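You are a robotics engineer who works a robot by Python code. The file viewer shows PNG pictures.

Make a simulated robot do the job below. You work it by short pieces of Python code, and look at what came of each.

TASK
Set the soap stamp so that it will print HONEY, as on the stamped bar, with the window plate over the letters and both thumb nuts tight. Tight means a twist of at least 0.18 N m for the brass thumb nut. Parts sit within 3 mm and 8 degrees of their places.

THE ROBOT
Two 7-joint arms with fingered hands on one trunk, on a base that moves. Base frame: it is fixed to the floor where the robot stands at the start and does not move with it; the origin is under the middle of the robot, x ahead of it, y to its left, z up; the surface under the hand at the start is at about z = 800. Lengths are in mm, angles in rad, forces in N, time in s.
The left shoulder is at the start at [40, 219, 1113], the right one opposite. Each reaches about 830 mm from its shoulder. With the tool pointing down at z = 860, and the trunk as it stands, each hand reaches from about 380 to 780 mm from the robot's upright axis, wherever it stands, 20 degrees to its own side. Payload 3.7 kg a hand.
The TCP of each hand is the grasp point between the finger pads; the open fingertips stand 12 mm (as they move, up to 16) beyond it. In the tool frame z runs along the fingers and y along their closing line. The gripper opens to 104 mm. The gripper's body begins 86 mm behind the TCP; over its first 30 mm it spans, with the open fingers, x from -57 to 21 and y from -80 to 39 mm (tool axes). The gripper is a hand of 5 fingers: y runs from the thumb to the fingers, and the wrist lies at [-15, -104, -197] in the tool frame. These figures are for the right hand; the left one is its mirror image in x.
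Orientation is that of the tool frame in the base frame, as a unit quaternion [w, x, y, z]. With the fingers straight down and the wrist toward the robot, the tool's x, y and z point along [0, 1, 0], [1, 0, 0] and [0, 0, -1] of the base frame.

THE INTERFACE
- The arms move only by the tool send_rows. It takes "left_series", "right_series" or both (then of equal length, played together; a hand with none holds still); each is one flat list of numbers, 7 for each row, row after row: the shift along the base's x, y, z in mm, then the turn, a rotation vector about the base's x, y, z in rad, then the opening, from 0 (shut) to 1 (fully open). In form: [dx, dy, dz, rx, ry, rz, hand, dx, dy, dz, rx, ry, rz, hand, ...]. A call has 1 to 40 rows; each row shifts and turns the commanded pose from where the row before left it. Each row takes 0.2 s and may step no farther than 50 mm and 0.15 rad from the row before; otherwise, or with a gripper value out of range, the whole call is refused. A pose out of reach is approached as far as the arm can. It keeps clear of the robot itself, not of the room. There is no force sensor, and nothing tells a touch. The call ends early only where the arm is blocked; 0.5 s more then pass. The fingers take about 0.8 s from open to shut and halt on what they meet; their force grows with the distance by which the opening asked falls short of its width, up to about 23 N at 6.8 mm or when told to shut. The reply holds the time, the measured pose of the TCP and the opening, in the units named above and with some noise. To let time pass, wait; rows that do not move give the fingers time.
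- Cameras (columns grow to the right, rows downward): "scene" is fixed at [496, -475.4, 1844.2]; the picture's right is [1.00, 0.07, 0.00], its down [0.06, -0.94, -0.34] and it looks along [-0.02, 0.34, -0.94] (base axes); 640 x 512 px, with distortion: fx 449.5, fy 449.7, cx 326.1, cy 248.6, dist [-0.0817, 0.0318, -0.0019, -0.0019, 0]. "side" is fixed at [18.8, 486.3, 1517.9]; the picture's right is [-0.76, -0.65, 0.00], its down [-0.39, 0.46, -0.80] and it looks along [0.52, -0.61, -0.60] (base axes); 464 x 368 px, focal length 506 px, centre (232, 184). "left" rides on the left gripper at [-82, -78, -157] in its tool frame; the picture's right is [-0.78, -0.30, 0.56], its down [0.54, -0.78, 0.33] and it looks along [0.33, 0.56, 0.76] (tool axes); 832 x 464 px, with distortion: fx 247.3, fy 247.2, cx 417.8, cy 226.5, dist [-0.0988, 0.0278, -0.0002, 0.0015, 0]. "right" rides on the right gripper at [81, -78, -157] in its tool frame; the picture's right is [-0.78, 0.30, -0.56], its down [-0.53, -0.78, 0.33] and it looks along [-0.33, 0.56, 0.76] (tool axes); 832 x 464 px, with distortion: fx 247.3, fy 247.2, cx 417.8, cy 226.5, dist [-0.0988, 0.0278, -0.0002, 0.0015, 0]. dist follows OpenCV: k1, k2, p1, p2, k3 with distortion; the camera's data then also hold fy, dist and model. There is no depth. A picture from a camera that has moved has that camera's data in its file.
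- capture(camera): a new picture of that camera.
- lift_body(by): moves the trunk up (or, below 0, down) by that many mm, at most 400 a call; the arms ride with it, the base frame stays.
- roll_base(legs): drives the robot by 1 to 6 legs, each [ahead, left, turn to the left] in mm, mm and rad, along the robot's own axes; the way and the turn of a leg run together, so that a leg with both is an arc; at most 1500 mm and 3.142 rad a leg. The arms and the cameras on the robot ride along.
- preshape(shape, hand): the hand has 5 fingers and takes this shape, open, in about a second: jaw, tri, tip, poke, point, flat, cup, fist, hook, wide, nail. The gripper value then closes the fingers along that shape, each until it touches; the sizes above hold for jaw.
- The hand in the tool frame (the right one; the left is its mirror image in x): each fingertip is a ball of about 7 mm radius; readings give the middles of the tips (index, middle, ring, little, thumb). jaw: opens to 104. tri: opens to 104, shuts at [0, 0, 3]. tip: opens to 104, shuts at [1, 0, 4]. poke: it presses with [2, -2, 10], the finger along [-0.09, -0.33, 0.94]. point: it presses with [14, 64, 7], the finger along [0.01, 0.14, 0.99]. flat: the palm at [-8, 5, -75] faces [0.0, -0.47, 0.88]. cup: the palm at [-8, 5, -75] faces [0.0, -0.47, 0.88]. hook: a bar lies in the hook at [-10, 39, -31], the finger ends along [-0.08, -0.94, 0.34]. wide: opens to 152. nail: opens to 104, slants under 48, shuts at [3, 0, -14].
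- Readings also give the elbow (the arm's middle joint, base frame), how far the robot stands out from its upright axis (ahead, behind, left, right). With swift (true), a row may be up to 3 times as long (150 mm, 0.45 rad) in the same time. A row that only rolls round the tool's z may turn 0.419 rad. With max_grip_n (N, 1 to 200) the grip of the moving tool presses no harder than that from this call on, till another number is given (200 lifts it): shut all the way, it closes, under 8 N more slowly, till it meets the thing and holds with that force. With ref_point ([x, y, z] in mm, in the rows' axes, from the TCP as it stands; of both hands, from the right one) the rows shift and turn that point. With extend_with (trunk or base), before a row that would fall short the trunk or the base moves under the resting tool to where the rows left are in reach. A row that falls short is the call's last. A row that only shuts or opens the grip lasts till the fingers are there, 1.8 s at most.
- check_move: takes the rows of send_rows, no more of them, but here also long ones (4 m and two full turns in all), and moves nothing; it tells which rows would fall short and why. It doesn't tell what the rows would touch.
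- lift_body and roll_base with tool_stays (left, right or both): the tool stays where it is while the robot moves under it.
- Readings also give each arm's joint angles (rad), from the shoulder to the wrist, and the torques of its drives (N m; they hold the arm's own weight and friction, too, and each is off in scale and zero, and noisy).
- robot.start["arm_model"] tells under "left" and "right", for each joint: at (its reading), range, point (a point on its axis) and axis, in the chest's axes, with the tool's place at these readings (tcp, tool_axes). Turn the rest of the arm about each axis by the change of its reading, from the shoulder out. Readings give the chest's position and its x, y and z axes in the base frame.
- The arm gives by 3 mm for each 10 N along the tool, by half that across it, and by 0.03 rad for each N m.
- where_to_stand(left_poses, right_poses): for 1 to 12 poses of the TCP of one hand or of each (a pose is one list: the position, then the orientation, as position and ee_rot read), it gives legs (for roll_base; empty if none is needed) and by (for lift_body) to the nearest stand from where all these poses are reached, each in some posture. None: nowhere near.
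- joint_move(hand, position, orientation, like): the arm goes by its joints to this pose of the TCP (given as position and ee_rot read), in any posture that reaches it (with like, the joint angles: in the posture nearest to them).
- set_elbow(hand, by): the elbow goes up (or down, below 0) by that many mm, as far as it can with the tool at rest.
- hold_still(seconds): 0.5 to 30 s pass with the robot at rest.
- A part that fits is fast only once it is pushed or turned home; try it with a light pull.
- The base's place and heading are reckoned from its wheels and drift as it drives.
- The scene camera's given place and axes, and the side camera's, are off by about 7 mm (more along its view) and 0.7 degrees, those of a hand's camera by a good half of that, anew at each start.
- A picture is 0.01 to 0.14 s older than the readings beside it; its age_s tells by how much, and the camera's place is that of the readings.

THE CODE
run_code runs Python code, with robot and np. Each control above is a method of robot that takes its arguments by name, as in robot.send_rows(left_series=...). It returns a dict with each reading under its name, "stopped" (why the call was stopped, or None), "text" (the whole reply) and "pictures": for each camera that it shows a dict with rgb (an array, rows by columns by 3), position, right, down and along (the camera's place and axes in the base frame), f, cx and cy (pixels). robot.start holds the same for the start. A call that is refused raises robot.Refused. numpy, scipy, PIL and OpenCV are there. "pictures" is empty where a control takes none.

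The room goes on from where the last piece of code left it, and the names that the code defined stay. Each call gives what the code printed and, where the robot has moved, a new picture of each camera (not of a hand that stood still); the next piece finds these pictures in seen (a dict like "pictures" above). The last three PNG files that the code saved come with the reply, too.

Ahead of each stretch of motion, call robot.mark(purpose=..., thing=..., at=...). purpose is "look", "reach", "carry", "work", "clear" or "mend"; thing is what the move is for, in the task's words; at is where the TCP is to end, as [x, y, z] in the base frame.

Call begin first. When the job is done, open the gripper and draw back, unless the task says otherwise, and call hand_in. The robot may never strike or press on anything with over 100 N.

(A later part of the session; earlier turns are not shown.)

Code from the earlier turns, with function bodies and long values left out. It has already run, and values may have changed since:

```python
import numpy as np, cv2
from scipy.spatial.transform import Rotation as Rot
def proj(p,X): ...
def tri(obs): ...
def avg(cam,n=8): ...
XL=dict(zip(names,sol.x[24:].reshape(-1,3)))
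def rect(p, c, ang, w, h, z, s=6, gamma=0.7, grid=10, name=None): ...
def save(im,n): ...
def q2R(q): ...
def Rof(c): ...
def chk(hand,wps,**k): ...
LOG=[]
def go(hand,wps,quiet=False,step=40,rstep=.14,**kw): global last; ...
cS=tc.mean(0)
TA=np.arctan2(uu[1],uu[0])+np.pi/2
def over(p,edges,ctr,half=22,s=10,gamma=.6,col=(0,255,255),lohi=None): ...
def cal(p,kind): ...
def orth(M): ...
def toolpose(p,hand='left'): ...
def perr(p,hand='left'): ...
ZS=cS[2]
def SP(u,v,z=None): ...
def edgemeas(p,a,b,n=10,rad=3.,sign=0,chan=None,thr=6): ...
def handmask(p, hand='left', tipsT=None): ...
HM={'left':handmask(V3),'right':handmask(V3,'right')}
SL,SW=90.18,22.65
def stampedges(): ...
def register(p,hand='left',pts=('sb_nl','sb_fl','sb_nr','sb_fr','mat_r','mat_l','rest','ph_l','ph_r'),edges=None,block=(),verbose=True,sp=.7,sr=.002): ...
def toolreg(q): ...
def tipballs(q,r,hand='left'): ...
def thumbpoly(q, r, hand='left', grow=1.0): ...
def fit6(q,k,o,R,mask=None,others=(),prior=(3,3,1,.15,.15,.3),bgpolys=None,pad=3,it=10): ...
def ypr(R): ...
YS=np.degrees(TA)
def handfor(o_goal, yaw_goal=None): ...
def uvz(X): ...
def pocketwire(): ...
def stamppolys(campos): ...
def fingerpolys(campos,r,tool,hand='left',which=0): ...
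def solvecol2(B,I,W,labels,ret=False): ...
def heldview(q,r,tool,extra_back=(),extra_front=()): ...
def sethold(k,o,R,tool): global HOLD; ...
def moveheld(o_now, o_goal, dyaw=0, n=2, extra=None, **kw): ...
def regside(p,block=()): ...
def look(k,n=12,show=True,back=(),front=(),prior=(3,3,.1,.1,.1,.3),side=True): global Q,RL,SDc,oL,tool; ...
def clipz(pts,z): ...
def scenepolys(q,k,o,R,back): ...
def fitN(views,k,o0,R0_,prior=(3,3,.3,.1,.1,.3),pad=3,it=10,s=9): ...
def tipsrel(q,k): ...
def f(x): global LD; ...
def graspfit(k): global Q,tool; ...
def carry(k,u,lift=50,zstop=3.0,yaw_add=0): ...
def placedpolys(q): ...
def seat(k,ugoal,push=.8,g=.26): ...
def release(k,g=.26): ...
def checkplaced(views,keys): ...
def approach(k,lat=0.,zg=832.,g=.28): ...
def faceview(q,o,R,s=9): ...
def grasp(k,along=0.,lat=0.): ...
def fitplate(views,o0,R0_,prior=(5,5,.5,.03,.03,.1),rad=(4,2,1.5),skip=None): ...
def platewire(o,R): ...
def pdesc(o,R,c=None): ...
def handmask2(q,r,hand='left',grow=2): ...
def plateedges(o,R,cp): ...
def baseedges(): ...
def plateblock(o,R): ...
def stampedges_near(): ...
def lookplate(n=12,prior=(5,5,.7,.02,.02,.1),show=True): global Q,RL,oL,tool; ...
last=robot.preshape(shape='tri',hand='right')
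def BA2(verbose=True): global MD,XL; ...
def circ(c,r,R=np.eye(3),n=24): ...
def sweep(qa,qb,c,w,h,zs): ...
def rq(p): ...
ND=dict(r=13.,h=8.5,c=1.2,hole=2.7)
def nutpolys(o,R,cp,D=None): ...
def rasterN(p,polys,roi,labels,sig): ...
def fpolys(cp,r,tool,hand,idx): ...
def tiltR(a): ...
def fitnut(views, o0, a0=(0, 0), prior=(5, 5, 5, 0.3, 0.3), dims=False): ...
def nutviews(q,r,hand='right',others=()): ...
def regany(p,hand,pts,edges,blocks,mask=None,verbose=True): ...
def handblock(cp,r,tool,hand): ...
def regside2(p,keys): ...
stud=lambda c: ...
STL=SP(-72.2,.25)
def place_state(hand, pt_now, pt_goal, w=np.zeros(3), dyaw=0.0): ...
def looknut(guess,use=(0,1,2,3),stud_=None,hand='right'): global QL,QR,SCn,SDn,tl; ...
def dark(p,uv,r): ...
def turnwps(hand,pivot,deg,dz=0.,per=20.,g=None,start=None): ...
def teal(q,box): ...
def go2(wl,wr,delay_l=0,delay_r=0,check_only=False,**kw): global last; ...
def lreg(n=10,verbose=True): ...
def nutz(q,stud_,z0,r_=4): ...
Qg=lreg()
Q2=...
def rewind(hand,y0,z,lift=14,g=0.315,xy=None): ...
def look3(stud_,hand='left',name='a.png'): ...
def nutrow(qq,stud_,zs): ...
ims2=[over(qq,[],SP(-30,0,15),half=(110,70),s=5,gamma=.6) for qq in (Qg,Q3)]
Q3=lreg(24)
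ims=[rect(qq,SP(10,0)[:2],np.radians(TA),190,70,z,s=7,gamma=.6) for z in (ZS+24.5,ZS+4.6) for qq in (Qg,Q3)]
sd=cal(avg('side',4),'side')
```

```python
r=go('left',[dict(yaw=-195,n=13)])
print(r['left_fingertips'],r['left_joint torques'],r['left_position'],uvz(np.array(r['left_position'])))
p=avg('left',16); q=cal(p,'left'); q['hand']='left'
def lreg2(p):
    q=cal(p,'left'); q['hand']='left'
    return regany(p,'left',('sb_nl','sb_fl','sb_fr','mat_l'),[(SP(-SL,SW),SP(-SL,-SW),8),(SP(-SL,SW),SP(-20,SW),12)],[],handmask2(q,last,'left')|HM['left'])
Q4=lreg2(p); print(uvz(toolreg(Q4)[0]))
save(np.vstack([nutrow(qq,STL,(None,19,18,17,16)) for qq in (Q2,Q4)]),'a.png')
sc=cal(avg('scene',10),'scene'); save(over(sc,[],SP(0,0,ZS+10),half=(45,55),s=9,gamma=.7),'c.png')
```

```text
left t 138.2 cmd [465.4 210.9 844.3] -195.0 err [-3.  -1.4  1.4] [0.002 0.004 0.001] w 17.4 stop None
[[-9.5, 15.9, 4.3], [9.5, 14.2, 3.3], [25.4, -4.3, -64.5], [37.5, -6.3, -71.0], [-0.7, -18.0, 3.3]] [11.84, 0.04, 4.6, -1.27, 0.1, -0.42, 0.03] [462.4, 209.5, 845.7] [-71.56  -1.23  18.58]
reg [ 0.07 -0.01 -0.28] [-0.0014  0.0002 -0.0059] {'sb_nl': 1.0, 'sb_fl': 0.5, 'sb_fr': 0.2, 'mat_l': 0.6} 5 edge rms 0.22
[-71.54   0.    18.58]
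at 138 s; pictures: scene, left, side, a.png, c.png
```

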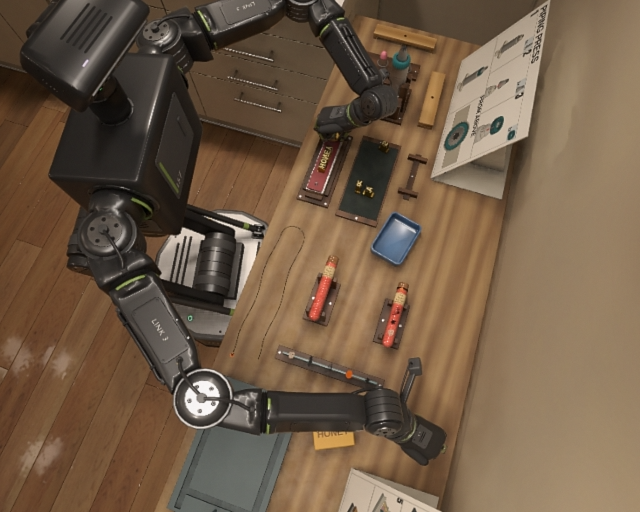

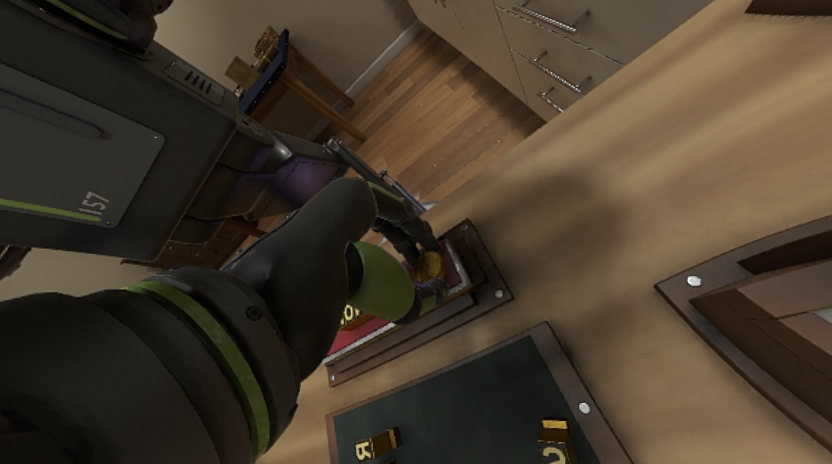

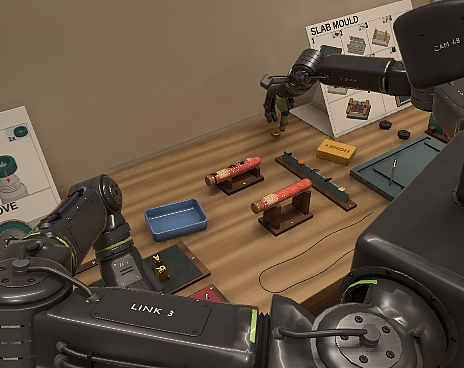

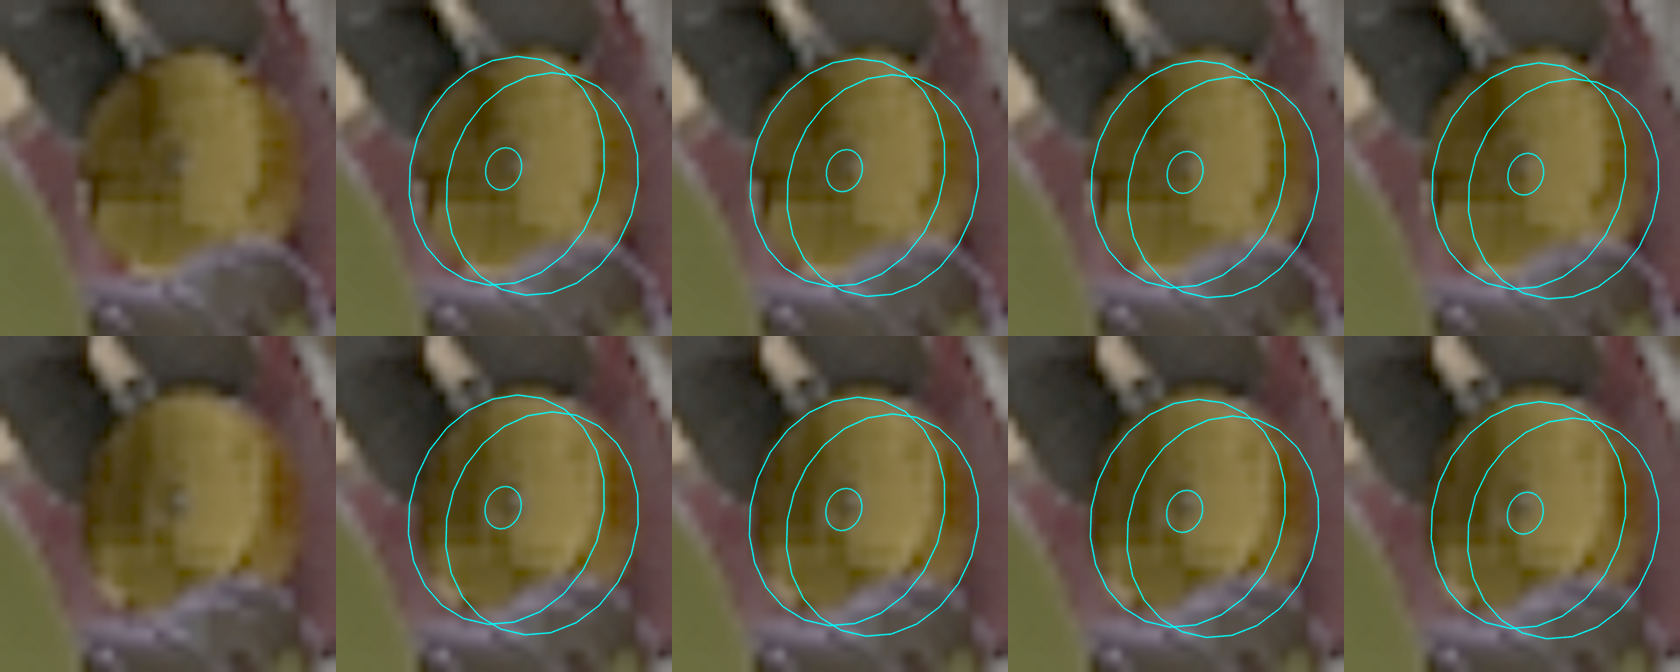

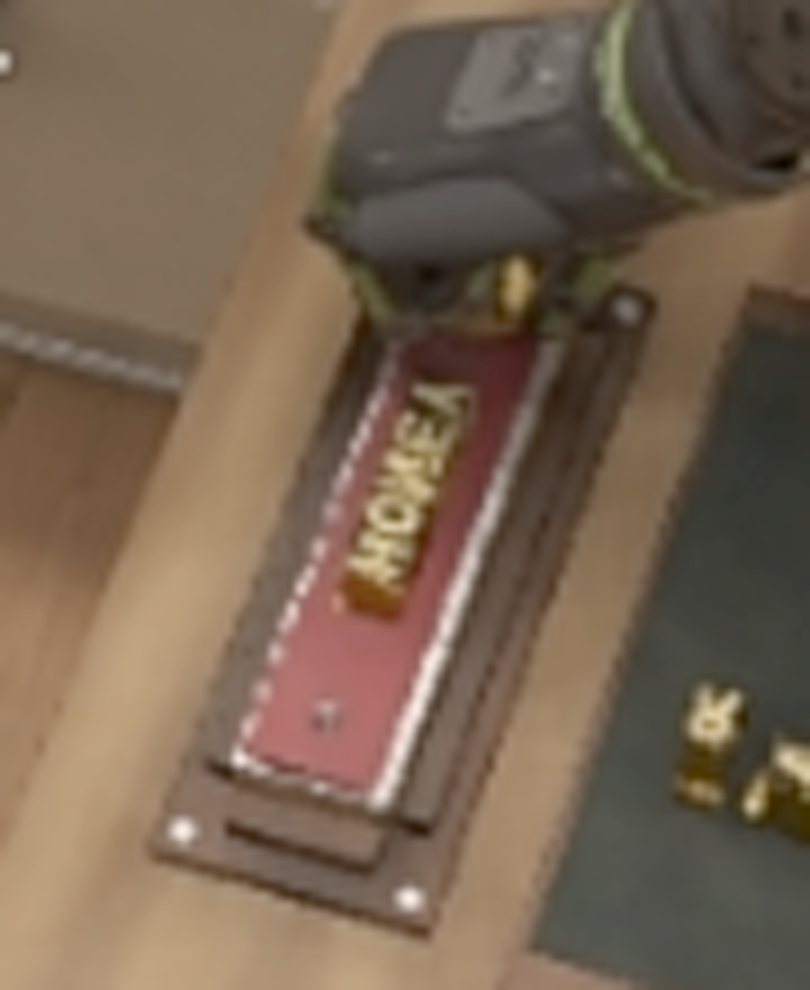

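```python
def crop(qq,x0,y0,w,h,s=10,g=.5):
    c=cv2.resize(np.ascontiguousarray(qq['rgb'][y0:y0+h,x0:x0+w]),None,fx=s,fy=s,interpolation=cv2.INTER_CUBIC); c=(255*(c/255.)**g).astype(np.uint8)
    for x in range((x0//10+1)*10,x0+w,10): cv2.line(c,(int((x-x0+.5)*s),0),(int((x-x0+.5)*s),12),(0,255,255),1); cv2.putText(c,str(x),(int((x-x0+.5)*s)-12,24),0,.4,(0,255,255),1)
    for y in range((y0//10+1)*10,y0+h,10): cv2.line(c,(0,int((y-y0+.5)*s)),(12,int((y-y0+.5)*s)),(0,255,255),1); cv2.putText(c,str(y),(14,int((y-y0+.5)*s)+4),0,.4,(0,255,255),1)
    return c
save(np.hstack([crop(qq,400,225,85,95) for qq in(Q2,Q4)]),'a.png')
save(np.hstack([crop(qq,400,225,85,95) for qq in(Qg,Q3)]),'b.png')
print(robot.start['arm_model']['left'])
```

```text
{'at': [1.70501, 0.6428, -1.07338, 1.54182, 1.15803, -1.7174, 0.76725], 'range': [[-1.15192, 2.96706], [-0.40143, 2.56563], [-2.56563, 2.56563], [0.03491, 2.51327], [-2.86234, 2.86234], [-2.00713, 2.00713], [-3.00197, 3.00197]], 'point': [[37.4, 151.0, 0.6], [37.4, 219.5, 0.6], [112.9, 276.6, 10.9], [298.1, 395.6, 46.0], [358.6, 343.8, 99.1], [454.2, 207.3, 208.2], [487.4, 207.3, 164.4]], 'axis': [[0.0, -1.0, 0.0004], [-0.1361, 0.0004, 0.9907], [-0.7929, -0.5995, -0.1087], [0.403, -0.3822, -0.8316], [-0.4798, 0.6855, -0.5476], [-0.5522, -0.7209, -0.4188], [-0.6044, 0.0002, 0.7967]], 'slides': [False, False, False, False, False, False, False], 'tcp': [559.3, 192.2, 11.3], 'tool_axes': [[-0.0011, 1.0, -0.0011], [1.0, 0.0011, 0.0033], [0.0033, -0.0011, -1.0]]}
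at 138 s; pictures: a.png, b.png
```

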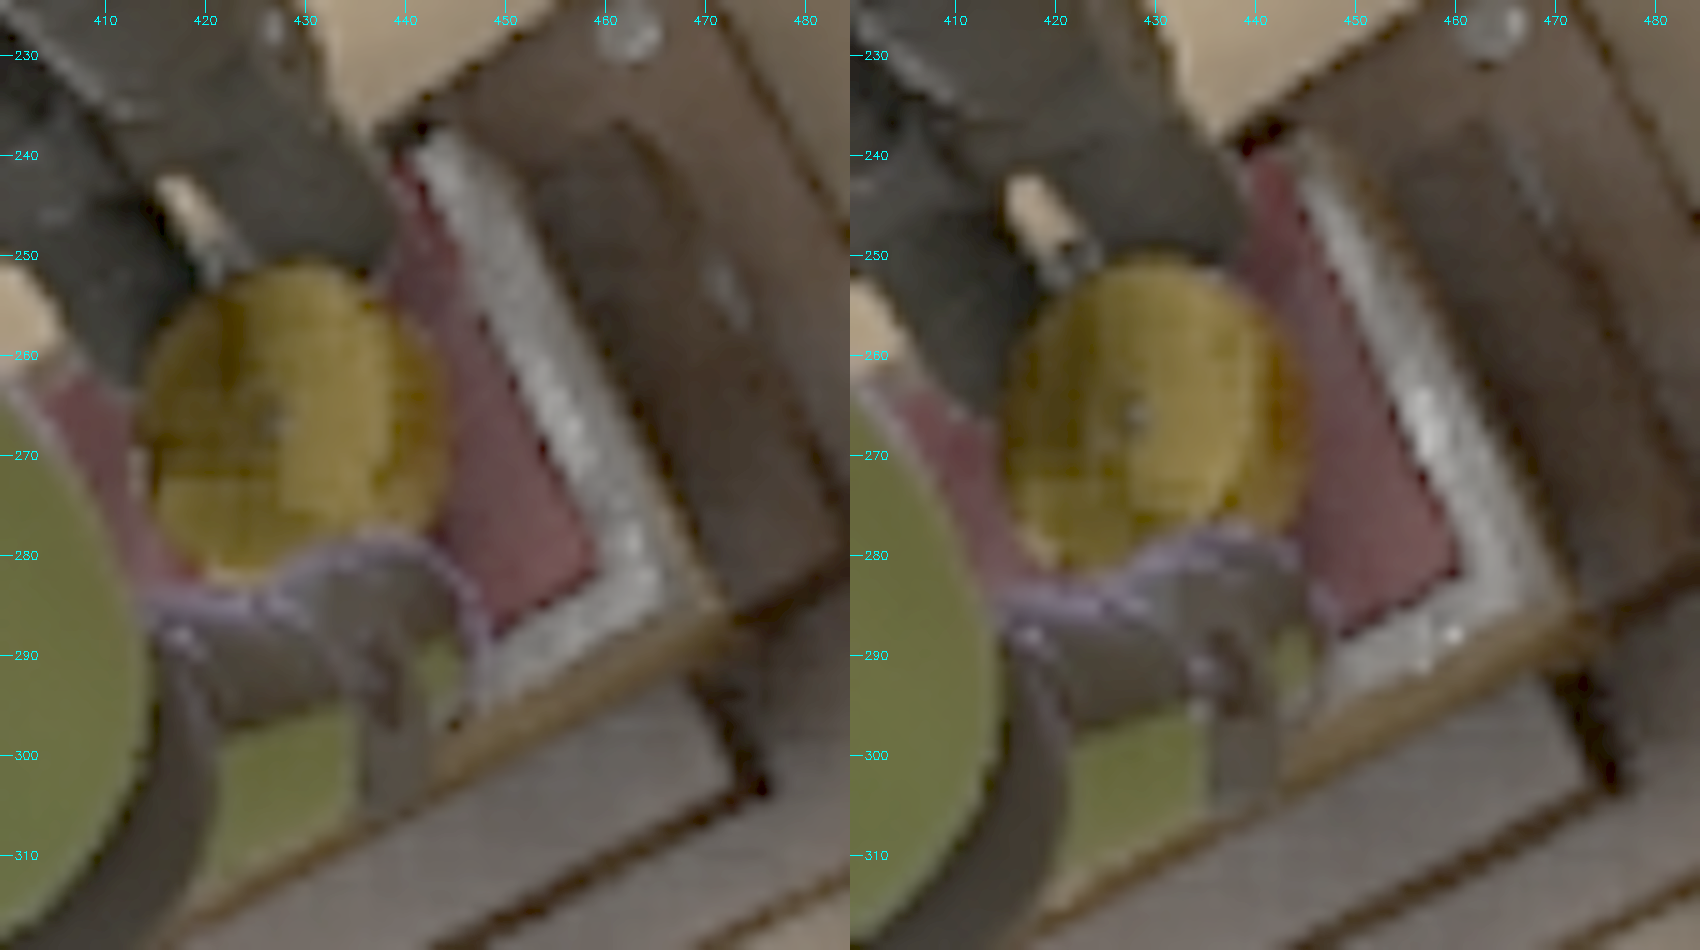

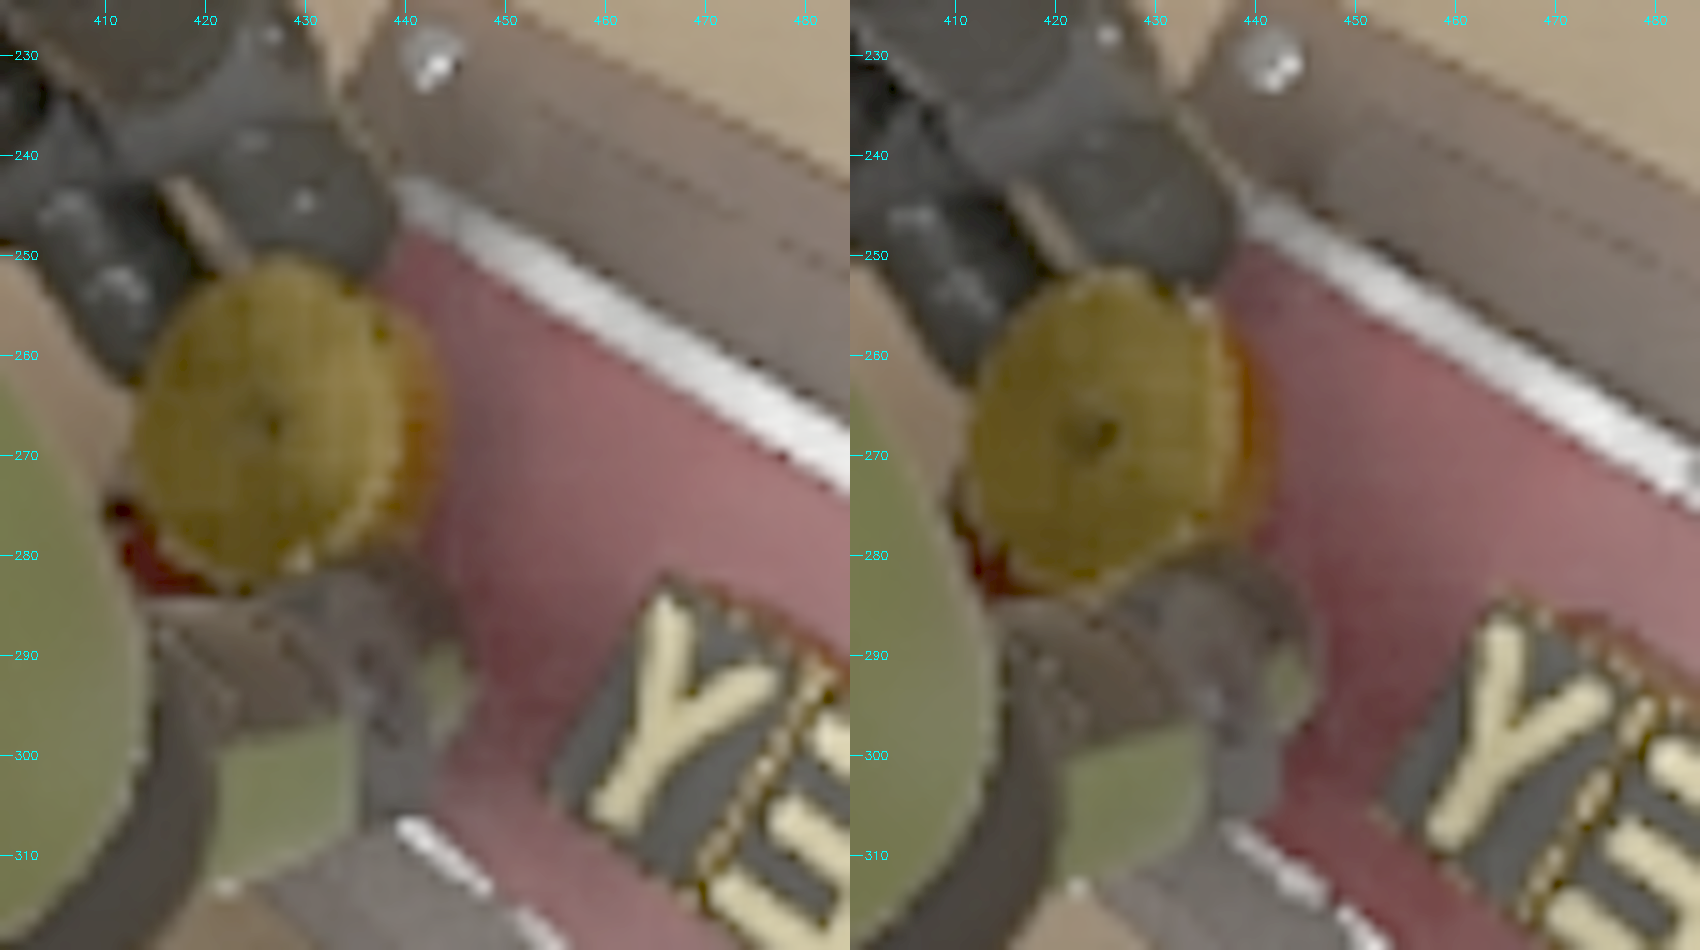

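```python
for h,c,r in LOG[-22:]:
    p=np.array(r[h+'_position']); e=Rot.from_matrix(q2R(r[h+'_ee_rot'])@Rof(c).T).as_rotvec()
    print(h,r['t'],c['p'].round(1),round(c['yaw']),round(c['g'],2),(p-c['p']).round(1),e.round(3),r[h+'_gripper_width'],r[h+'_joint torques'],r['chest position'])
```

```text
left 89.0 [676.9 130.8 821. ] -14 0.0 [ 0.2 -1.7 -0.7] [-0.001  0.002  0.002] 36.1 [15.32, 0.13, 6.83, -1.98, -0.54, 0.52, 0.04] [62.4, -1.7, 1112.6]
left 91.8 [447.6 139.4 860.4] -13 0.0 [-1.  -0.4  0.6] [-0.001  0.002 -0.003] 34.6 [9.23, -1.15, 5.69, -0.51, -0.81, 0.13, 0.01] [62.0, 0.2, 1114.7]
left 93.3 [449.1 140.7 850.8] -13 0.0 [-0.4 -0.5  0.2] [ 0.     0.003 -0.006] 34.7 [9.14, -1.12, 5.55, -0.32, -0.82, -0.02, 0.04] [61.9, 0.3, 1114.7]
left 95.0 [448.6 141.  844.3] -13 0.0 [-0.  -0.9 -0.7] [-0.001  0.004 -0.004] 34.8 [9.92, -0.24, 6.02, 0.11, -0.67, 0.06, -0.03] [61.3, -0.1, 1111.2]
left 95.8 [448.6 141.  839.1] -13 0.0 [-0.2 -0.1  1.3] [ 0.001 -0.002 -0.002] 35.2 [8.01, -1.36, 4.57, 0.02, -0.41, 0.08, 0.05] [61.0, 0.0, 1111.5]
left 97.3 [448.6 141.  839.1] -13 0.52 [-1.6 -1.1  0.6] [ 0.     0.003 -0.004] 54.2 [9.6, -0.19, 5.35, 0.09, -0.72, 0.01, 0.03] [61.2, 0.0, 1111.4]
left 100.1 [470. 385. 955.] -65 0.4 [-0.5 -0.1 -0.6] [ 0.001 -0.006  0.003] 42.9 [6.32, -6.11, 6.79, -0.79, 0.4, 0.5, 0.09] [62.1, 1.9, 1110.3]
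right 103.7 [ 685.5 -423.4  838. ] 0 0.42 [ 0.6 -0.1 -0.9] [0.    0.003 0.   ] 42.1 [13.36, 5.35, 6.2, 2.84, -0.21, -0.96, 0.03] [61.3, 0.5, 1115.6]
right 104.9 [ 683.8 -423.3  810.2] 0 0.37 [ 0.2 -0.2  1.5] [0. 0. 0.] 39.6 [11.91, 5.51, 5.43, 2.66, -0.09, -0.54, 0.07] [61.2, 0.6, 1115.6]
right 105.6 [ 683.8 -423.3  810.2] 0 0.0 [-0.2  0.1  1.7] [0.    0.003 0.   ] 28.5 [12.37, 4.55, 4.71, 1.47, -0.1, -0.67, -0.1] [61.7, 1.1, 1116.3]
right 107.5 [ 683.8 -423.3  832.2] 0 0.0 [-0.7  0.3  0.3] [0.    0.003 0.   ] 18.8 [14.53, 6.02, 7.04, 2.59, -0.14, -0.92, -0.04] [60.9, 0.5, 1115.4]
right 112.4 [463.8 208.5 858.4] 45 0.0 [-0.6 -0.9  1.1] [0.004 0.    0.004] 16.9 [13.46, -0.93, 7.24, 1.92, -0.55, -0.52, -0.03] [61.6, 4.4, 1114.7]
right 113.3 [467.9 209.7 852.8] 45 0.0 [-1.3  0.   1.3] [0.002 0.004 0.003] 16.9 [13.14, -1.08, 7.21, 1.92, -0.98, -0.66, 0.01] [61.5, 4.4, 1114.7]
right 114.5 [468.3 209.1 847.8] 45 0.0 [-1.2 -0.4  1.6] [0.003 0.006 0.001] 16.3 [13.15, -1.2, 7.11, 1.02, -0.8, -0.52, -0.08] [61.4, 4.4, 1114.7]
right 116.1 [466.9 207.3 846.2] -4 0.0 [-1.2 -0.9  3.2] [-0.004  0.003 -0.004] 15.4 [11.34, -1.18, 5.24, 0.43, -1.02, 0.33, 0.12] [61.5, 3.5, 1112.5]
right 117.1 [466.9 207.3 847.8] -4 0.37 [ 0.8 -1.7  0.4] [-0.005 -0.001 -0.001] 35.9 [11.95, -1.97, 6.18, 2.0, -0.96, 0.08, 0.02] [60.9, 3.8, 1112.2]
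right 118.0 [468.9 201.3 887.8] 0 0.37 [-1.3 -1.   0.9] [-0.003  0.003 -0.003] 37.2 [12.95, -1.03, 5.98, 1.03, -0.86, 0.04, 0.0] [61.9, 4.0, 1115.9]
left 124.5 [465.4 210.9 846.1] 45 0.32 [-1.3 -0.6 -0.3] [-0.004  0.002  0.001] 31.9 [10.74, -0.24, 5.09, -0.26, -0.49, -0.47, 0.02] [62.0, -1.7, 1111.5]
left 125.7 [465.4 210.9 846.1] 45 0.0 [-1.7 -0.7 -0.1] [-0.006  0.002  0.001] 19.3 [9.6, -0.73, 4.83, -0.38, -0.47, -0.38, -0.01] [61.8, -1.7, 1111.6]
left 129.3 [465.4 210.9 846.1] -195 0.0 [-2.4 -0.1 -0.3] [ 0.001 -0.002 -0.002] 18.7 [13.66, -0.01, 5.3, -0.86, 0.27, -0.82, 0.08] [63.0, -0.5, 1116.0]
left 134.9 [465.4 210.9 844.3] 45 0.0 [-0.9 -1.3  2.4] [-0.003 -0.001 -0.   ] 20.1 [9.39, 0.11, 4.51, -0.36, -0.4, -0.46, 0.01] [62.2, -1.8, 1111.5]
left 138.2 [465.4 210.9 844.3] -195 0.0 [-3.  -1.4  1.4] [0.002 0.004 0.001] 17.4 [11.84, 0.04, 4.6, -1.27, 0.1, -0.42, 0.03] [62.6, -2.2, 1111.7]
at 138 s; pictures: none, as the robot has not moved
```

```python
def cyc(hand,y0,y1,z,xy=None,deg=19.,**kw):
    w=rewind(hand,y0,z,xy=xy)+[dict(n=2)]
    t=chk(hand,w+[dict(g=0,n=1),dict(yaw=y1,n=int(np.ceil((y0-y1)/deg)))])
    r=go(hand,w); z0=uvz(np.array(r[hand+'_position']))
    r=go(hand,[dict(g=0,n=1),dict(yaw=y1,n=int(np.ceil((y0-y1)/deg)))],**kw)
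    print(z0,'->',uvz(np.array(r[hand+'_position'])),r[hand+'_fingertips'],r[hand+'_joint torques'],r[hand+'_joint angles']); return r
w=rewind('left',45,844.3)+[dict(n=2)]
chk('left',w+[dict(g=0,n=1),dict(yaw=-215,n=14)])
```

```text
31 every row is in reach
at 138 s; pictures: scene, side
```

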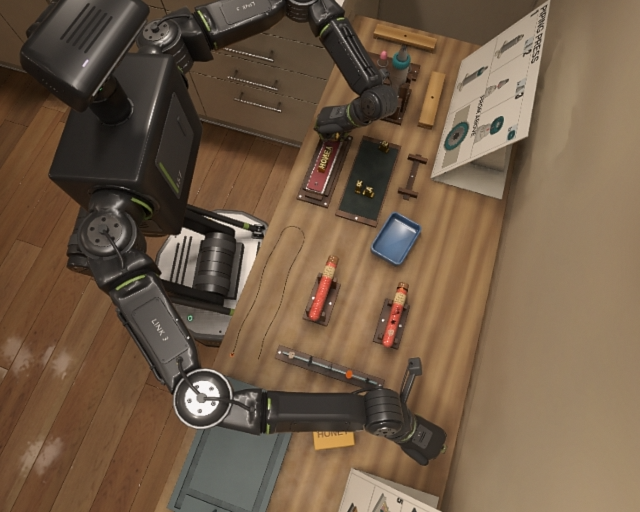

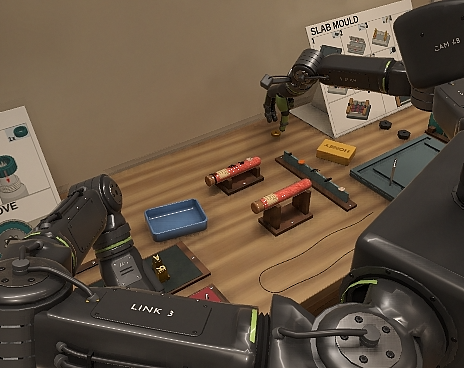

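```python
r=go('left',rewind('left',45,844.3,xy=(464.2,210.2)))
print(uvz(np.array(r['left_position'])),r['left_joint torques'],r['left_fingertips'])
Q5=lreg(16); print(uvz(toolreg(Q5)[0]),nutz(Q5,STL,17))
save(np.vstack([nutrow(qq,STL,(None,19,18,17,16)) for qq in (Q3,Q5)]),'a.png')
save(np.hstack([crop(qq,400,225,85,95) for qq in(Q3,Q5)]),'b.png')
```

```text
left t 142.3 cmd [464.2 210.2 844.3] 45.0 err [-2.1 -0.4  2. ] [-0.003  0.008  0.006] w 34.3 stop None
[-71.78  -1.59  19.18] [10.02, -0.23, 5.37, -0.84, -0.44, -0.32, -0.03] [[-9.0, 22.9, 4.5], [7.6, 24.4, 3.8], [25.4, -6.8, -54.9], [36.5, -8.5, -61.0], [0.3, -24.2, 2.9]]
reg [ 0.3   0.08 -0.7 ] [-0.0013  0.0016 -0.0002] {'sb_fl': 1.1, 'sb_fr': 1.0, 'mat_l': 0.5, 'rest': 0.1} 26 edge rms 0.24
[-71.03  -0.98  17.77] (17.5, 0.9)
at 142 s; pictures: scene, left, side, a.png, b.png
```

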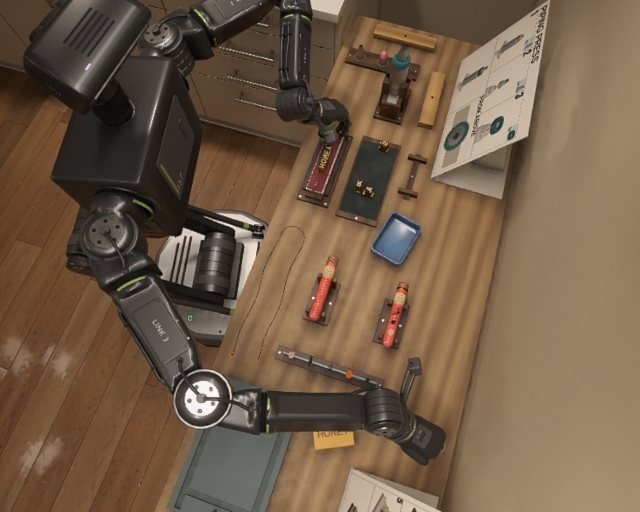

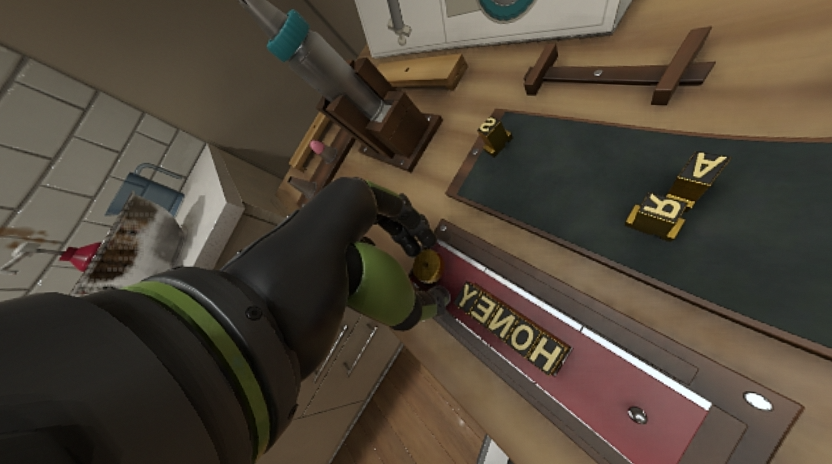

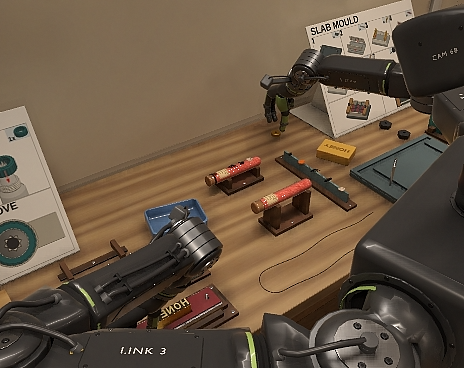

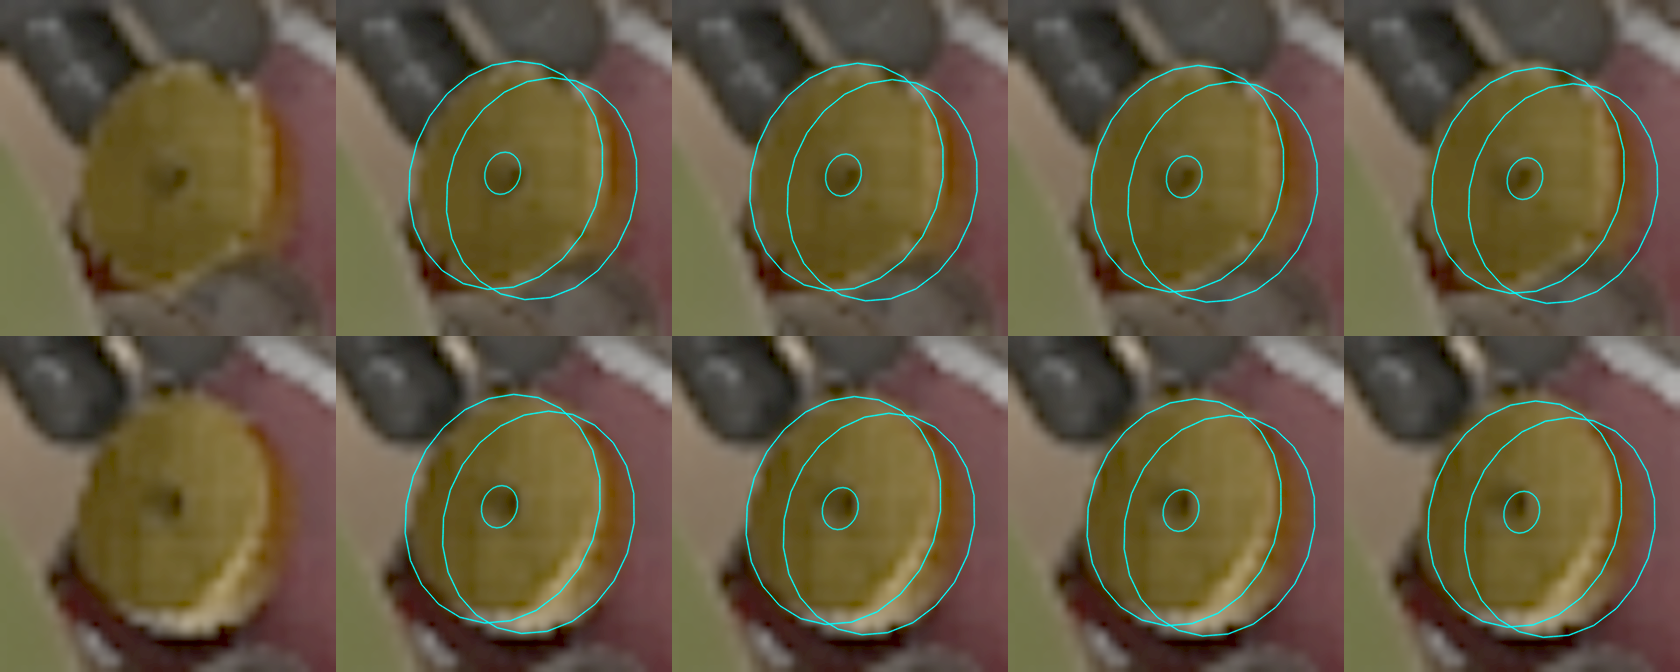

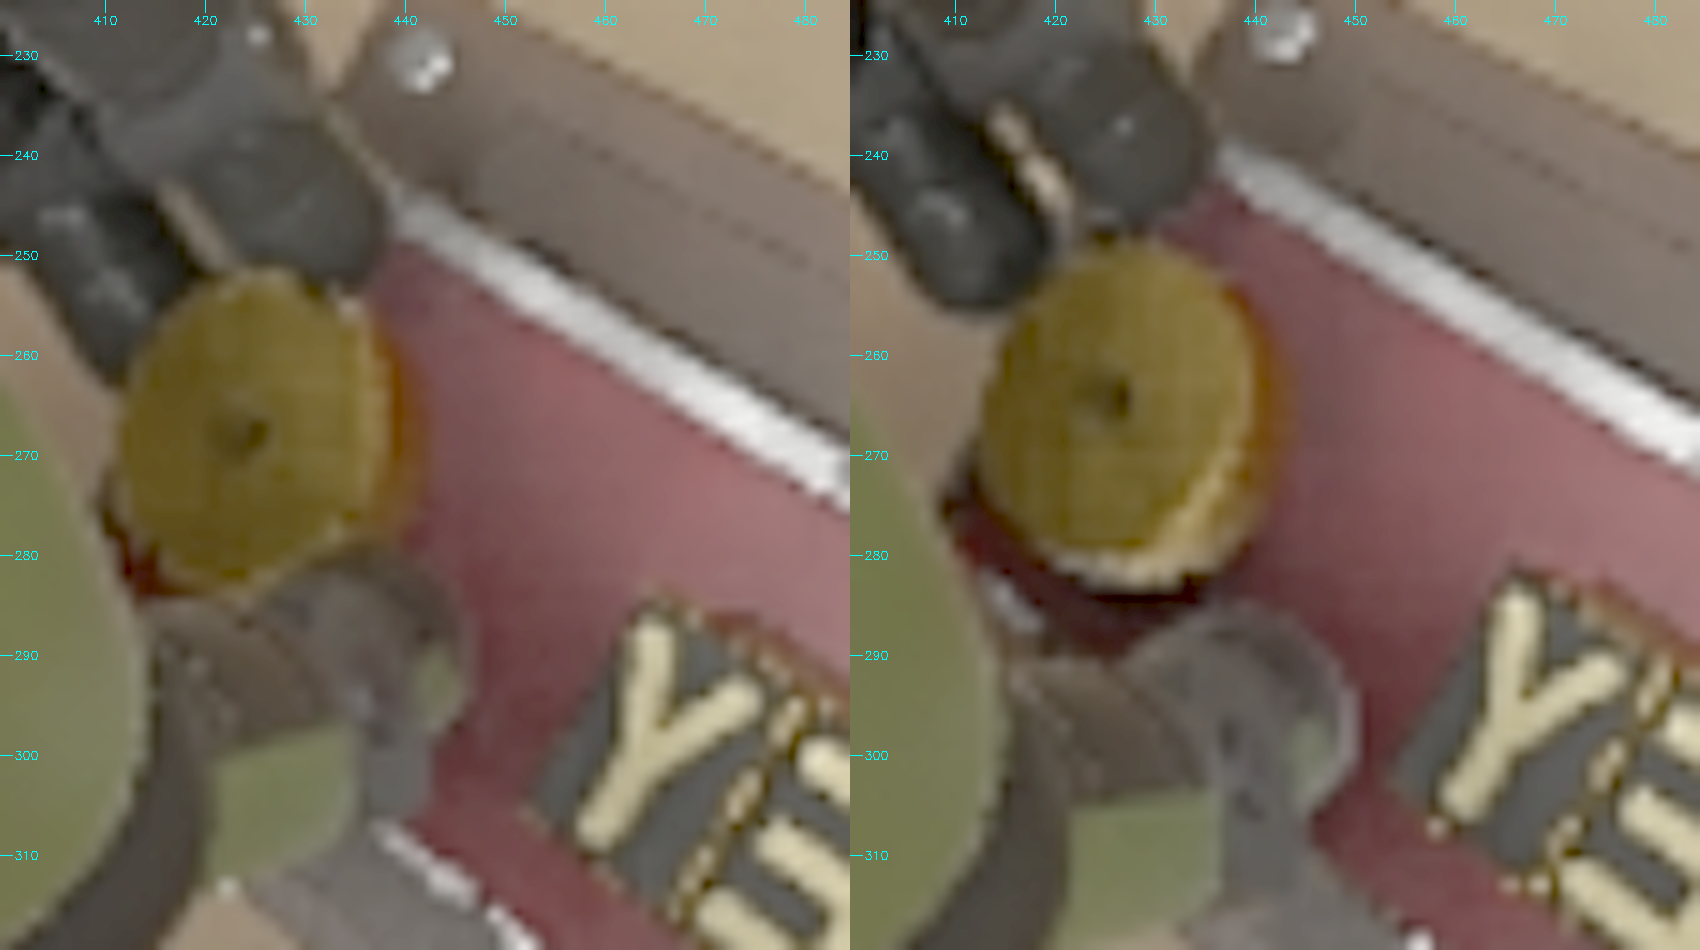

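```python
for a,b,ua,ub in((Q2,Q3,(427.3,266.3),(424.2,268.0)),(Q4,Q5,(428.2,266.0),(425.6,264.6))):
    X,e=tri([(a,np.array(ua)),(b,np.array(ub))]); print(uvz(X),e)
r=robot.capture(camera='left'); print({k:v for k,v in r.items() if k.startswith('left_p') or k=='t'})
```

```text
[-72.96  -0.6   16.58] [array([0.1, 0.5]), array([-0.4,  0.3])]
[-73.14   0.04  17.3 ] [array([0.2, 0.6]), array([-0.5,  0.4])]
{}
at 142 s; pictures: none, as the robot has not moved
```

```python
print(SL,SW,ND,TA,YS)
def rs(qq,z,c=(0,0),w=200,h=70,s=7,gamma=.6): return rect(qq,SP(*c)[:2],YS if abs(YS)<3 else np.radians(YS),w,h,z,s=s,gamma=gamma)
save(np.vstack([rs(qq,ZS,s=7,h=62) for qq in(Qg,Q3,Q5)]),'a.png')
qr=rq(avg('right',16)); save(over(qr,[],XL['nut2'],half=26,s=12,gamma=.6),'b.png')
```

```text
90.18 22.65 {'r': np.float64(13.150573797282297), 'h': np.float64(7.723323807795529), 'c': np.float64(1.139136768991952), 'hole': np.float64(2.2761349871088057)} -0.23742201690887654 -13.603279532362293
at 142 s; pictures: a.png, b.png
```

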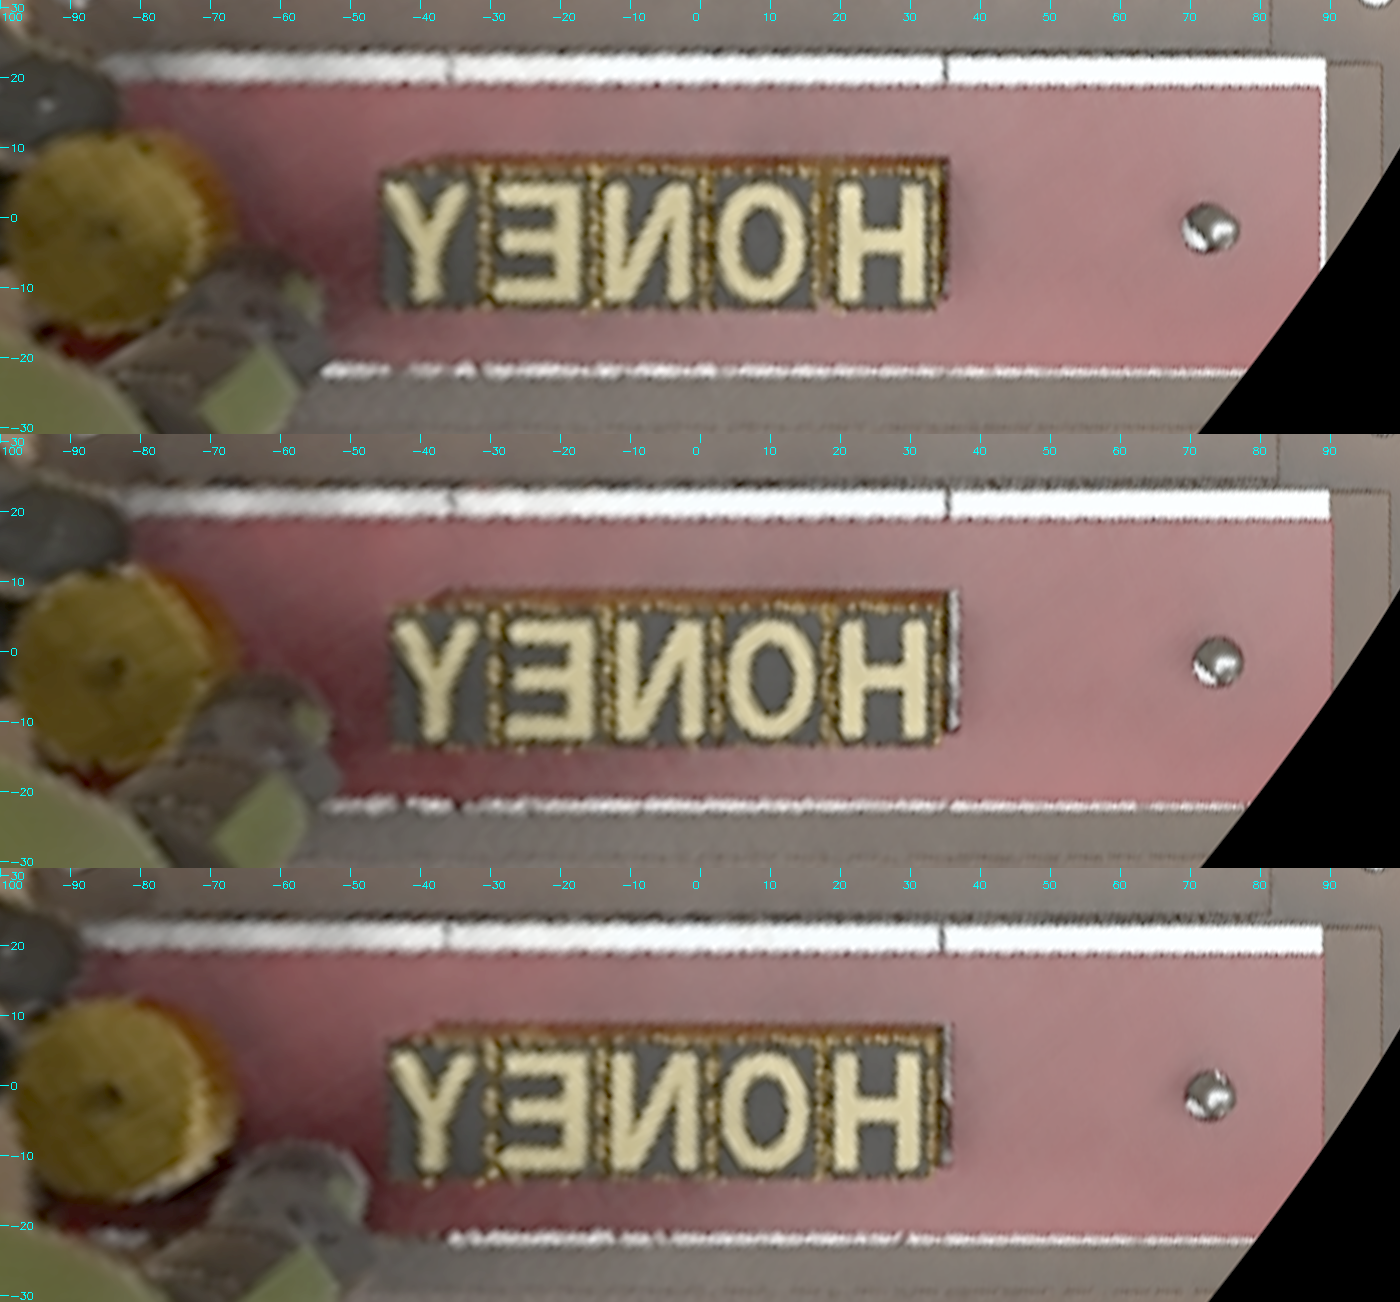

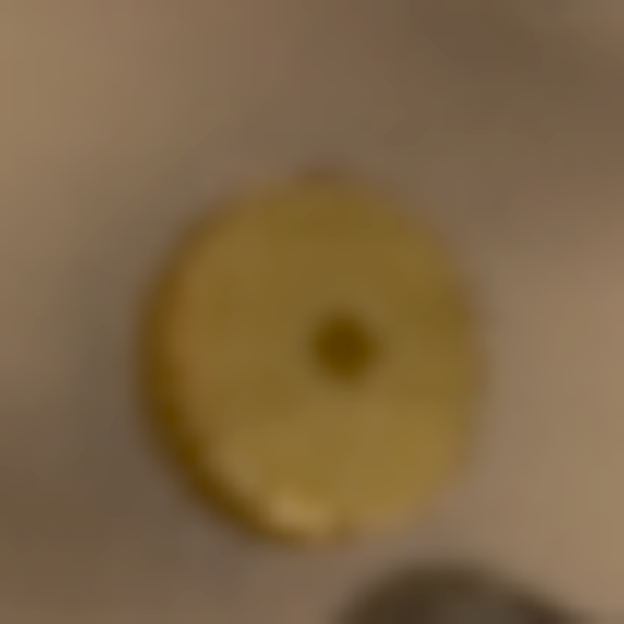

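```python
r=go('left',[dict(g=0,n=1),dict(yaw=-215,n=14)])
print(uvz(np.array(r['left_position'])),r['left_joint torques'],r['left_fingertips'],r['left_joint angles'])
Q6=lreg2(avg('left',10))
r=cyc('left',45,-215,843.8,xy=(464.9,210.3))
Q7=lreg2(avg('left',10))
r=go('left',rewind('left',45,843.5)); print(uvz(np.array(r['left_position'])),r['left_joint torques'])
Q8=lreg(16); print(uvz(toolreg(Q8)[0]),nutz(Q8,STL,16))
save(np.vstack([rs(qq,ZS,s=7,h=62) for qq in(Qg,Q5,Q8)]),'a.png')
save(np.hstack([crop(qq,400,225,85,95) for qq in(Q5,Q8)]),'b.png')
save(np.hstack([crop(qq,400,225,85,95) for qq in(Q6,Q7)]),'c.png')
```

```text
left t 146.6 cmd [464.2 210.2 844.3] -215.0 err [ 0.8 -1.3  0.8] [ 0.005 -0.004  0.005] w 22.9 stop None
[-71.59   1.44  17.98] [10.55, -0.66, 4.36, 0.1, 1.32, -1.08, -0.09] [[-7.7, 19.7, 3.1], [8.6, 18.5, 2.6], [25.0, -4.3, -66.0], [37.1, -6.2, -71.2], [0.2, -16.8, 3.0]] [1.7, 0.552, -1.941, 1.627, 1.929, -1.852, -2.71]
reg [ 0.5   1.31 -0.76] [-0.0009  0.001  -0.0001] {'sb_fl': 0.4, 'sb_fr': 0.0, 'mat_l': 0.5} 5 edge rms 0.9
32 every row is in reach
left t 151.3 cmd [464.9 210.3 843.8] 45.0 err [-2.1 -0.3  1.9] [-0.002  0.001  0.001] w 32.9 stop None
left t 155.2 cmd [464.9 210.3 843.8] -215.0 err [-1.   0.4  2.9] [ 0.004 -0.003  0.009] w 22.0 stop None
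[-72.14  -0.96  18.58] -> [-73.08  -0.05  19.58] [[-7.4, 17.4, 2.6], [8.2, 15.7, 3.8], [25.0, -3.7, -66.1], [36.7, -6.0, -71.0], [-3.2, -16.7, 3.2]] [12.32, -0.86, 5.58, -0.66, 0.63, -0.42, -0.06] [1.703, 0.546, -1.967, 1.62, 1.932, -1.831, -2.716]
reg [-0.18 -0.25  0.01] [-0.     -0.0003 -0.0007] {'sb_fl': 0.6, 'sb_fr': 0.2, 'mat_l': 0.6} 5 edge rms 0.74
left t 159.6 cmd [464.9 210.3 843.5] 45.0 err [-2.4 -0.7  2.6] [-0.004 -0.    -0.   ] w 33.6 stop None
[-71.68  -1.16  18.98] [8.71, -0.67, 4.69, -0.88, -0.44, -0.25, -0.03]
reg [ 0.13  0.28 -0.4 ] [-0.0028  0.0024  0.    ] {'sb_fl': 1.0, 'sb_fr': 1.2, 'mat_l': 0.3, 'rest': 0.2} 26 edge rms 0.28
[-71.01   0.07  17.86] (16.55, 0.93)
at 160 s; pictures: scene, side, a.png, b.png, c.png
```

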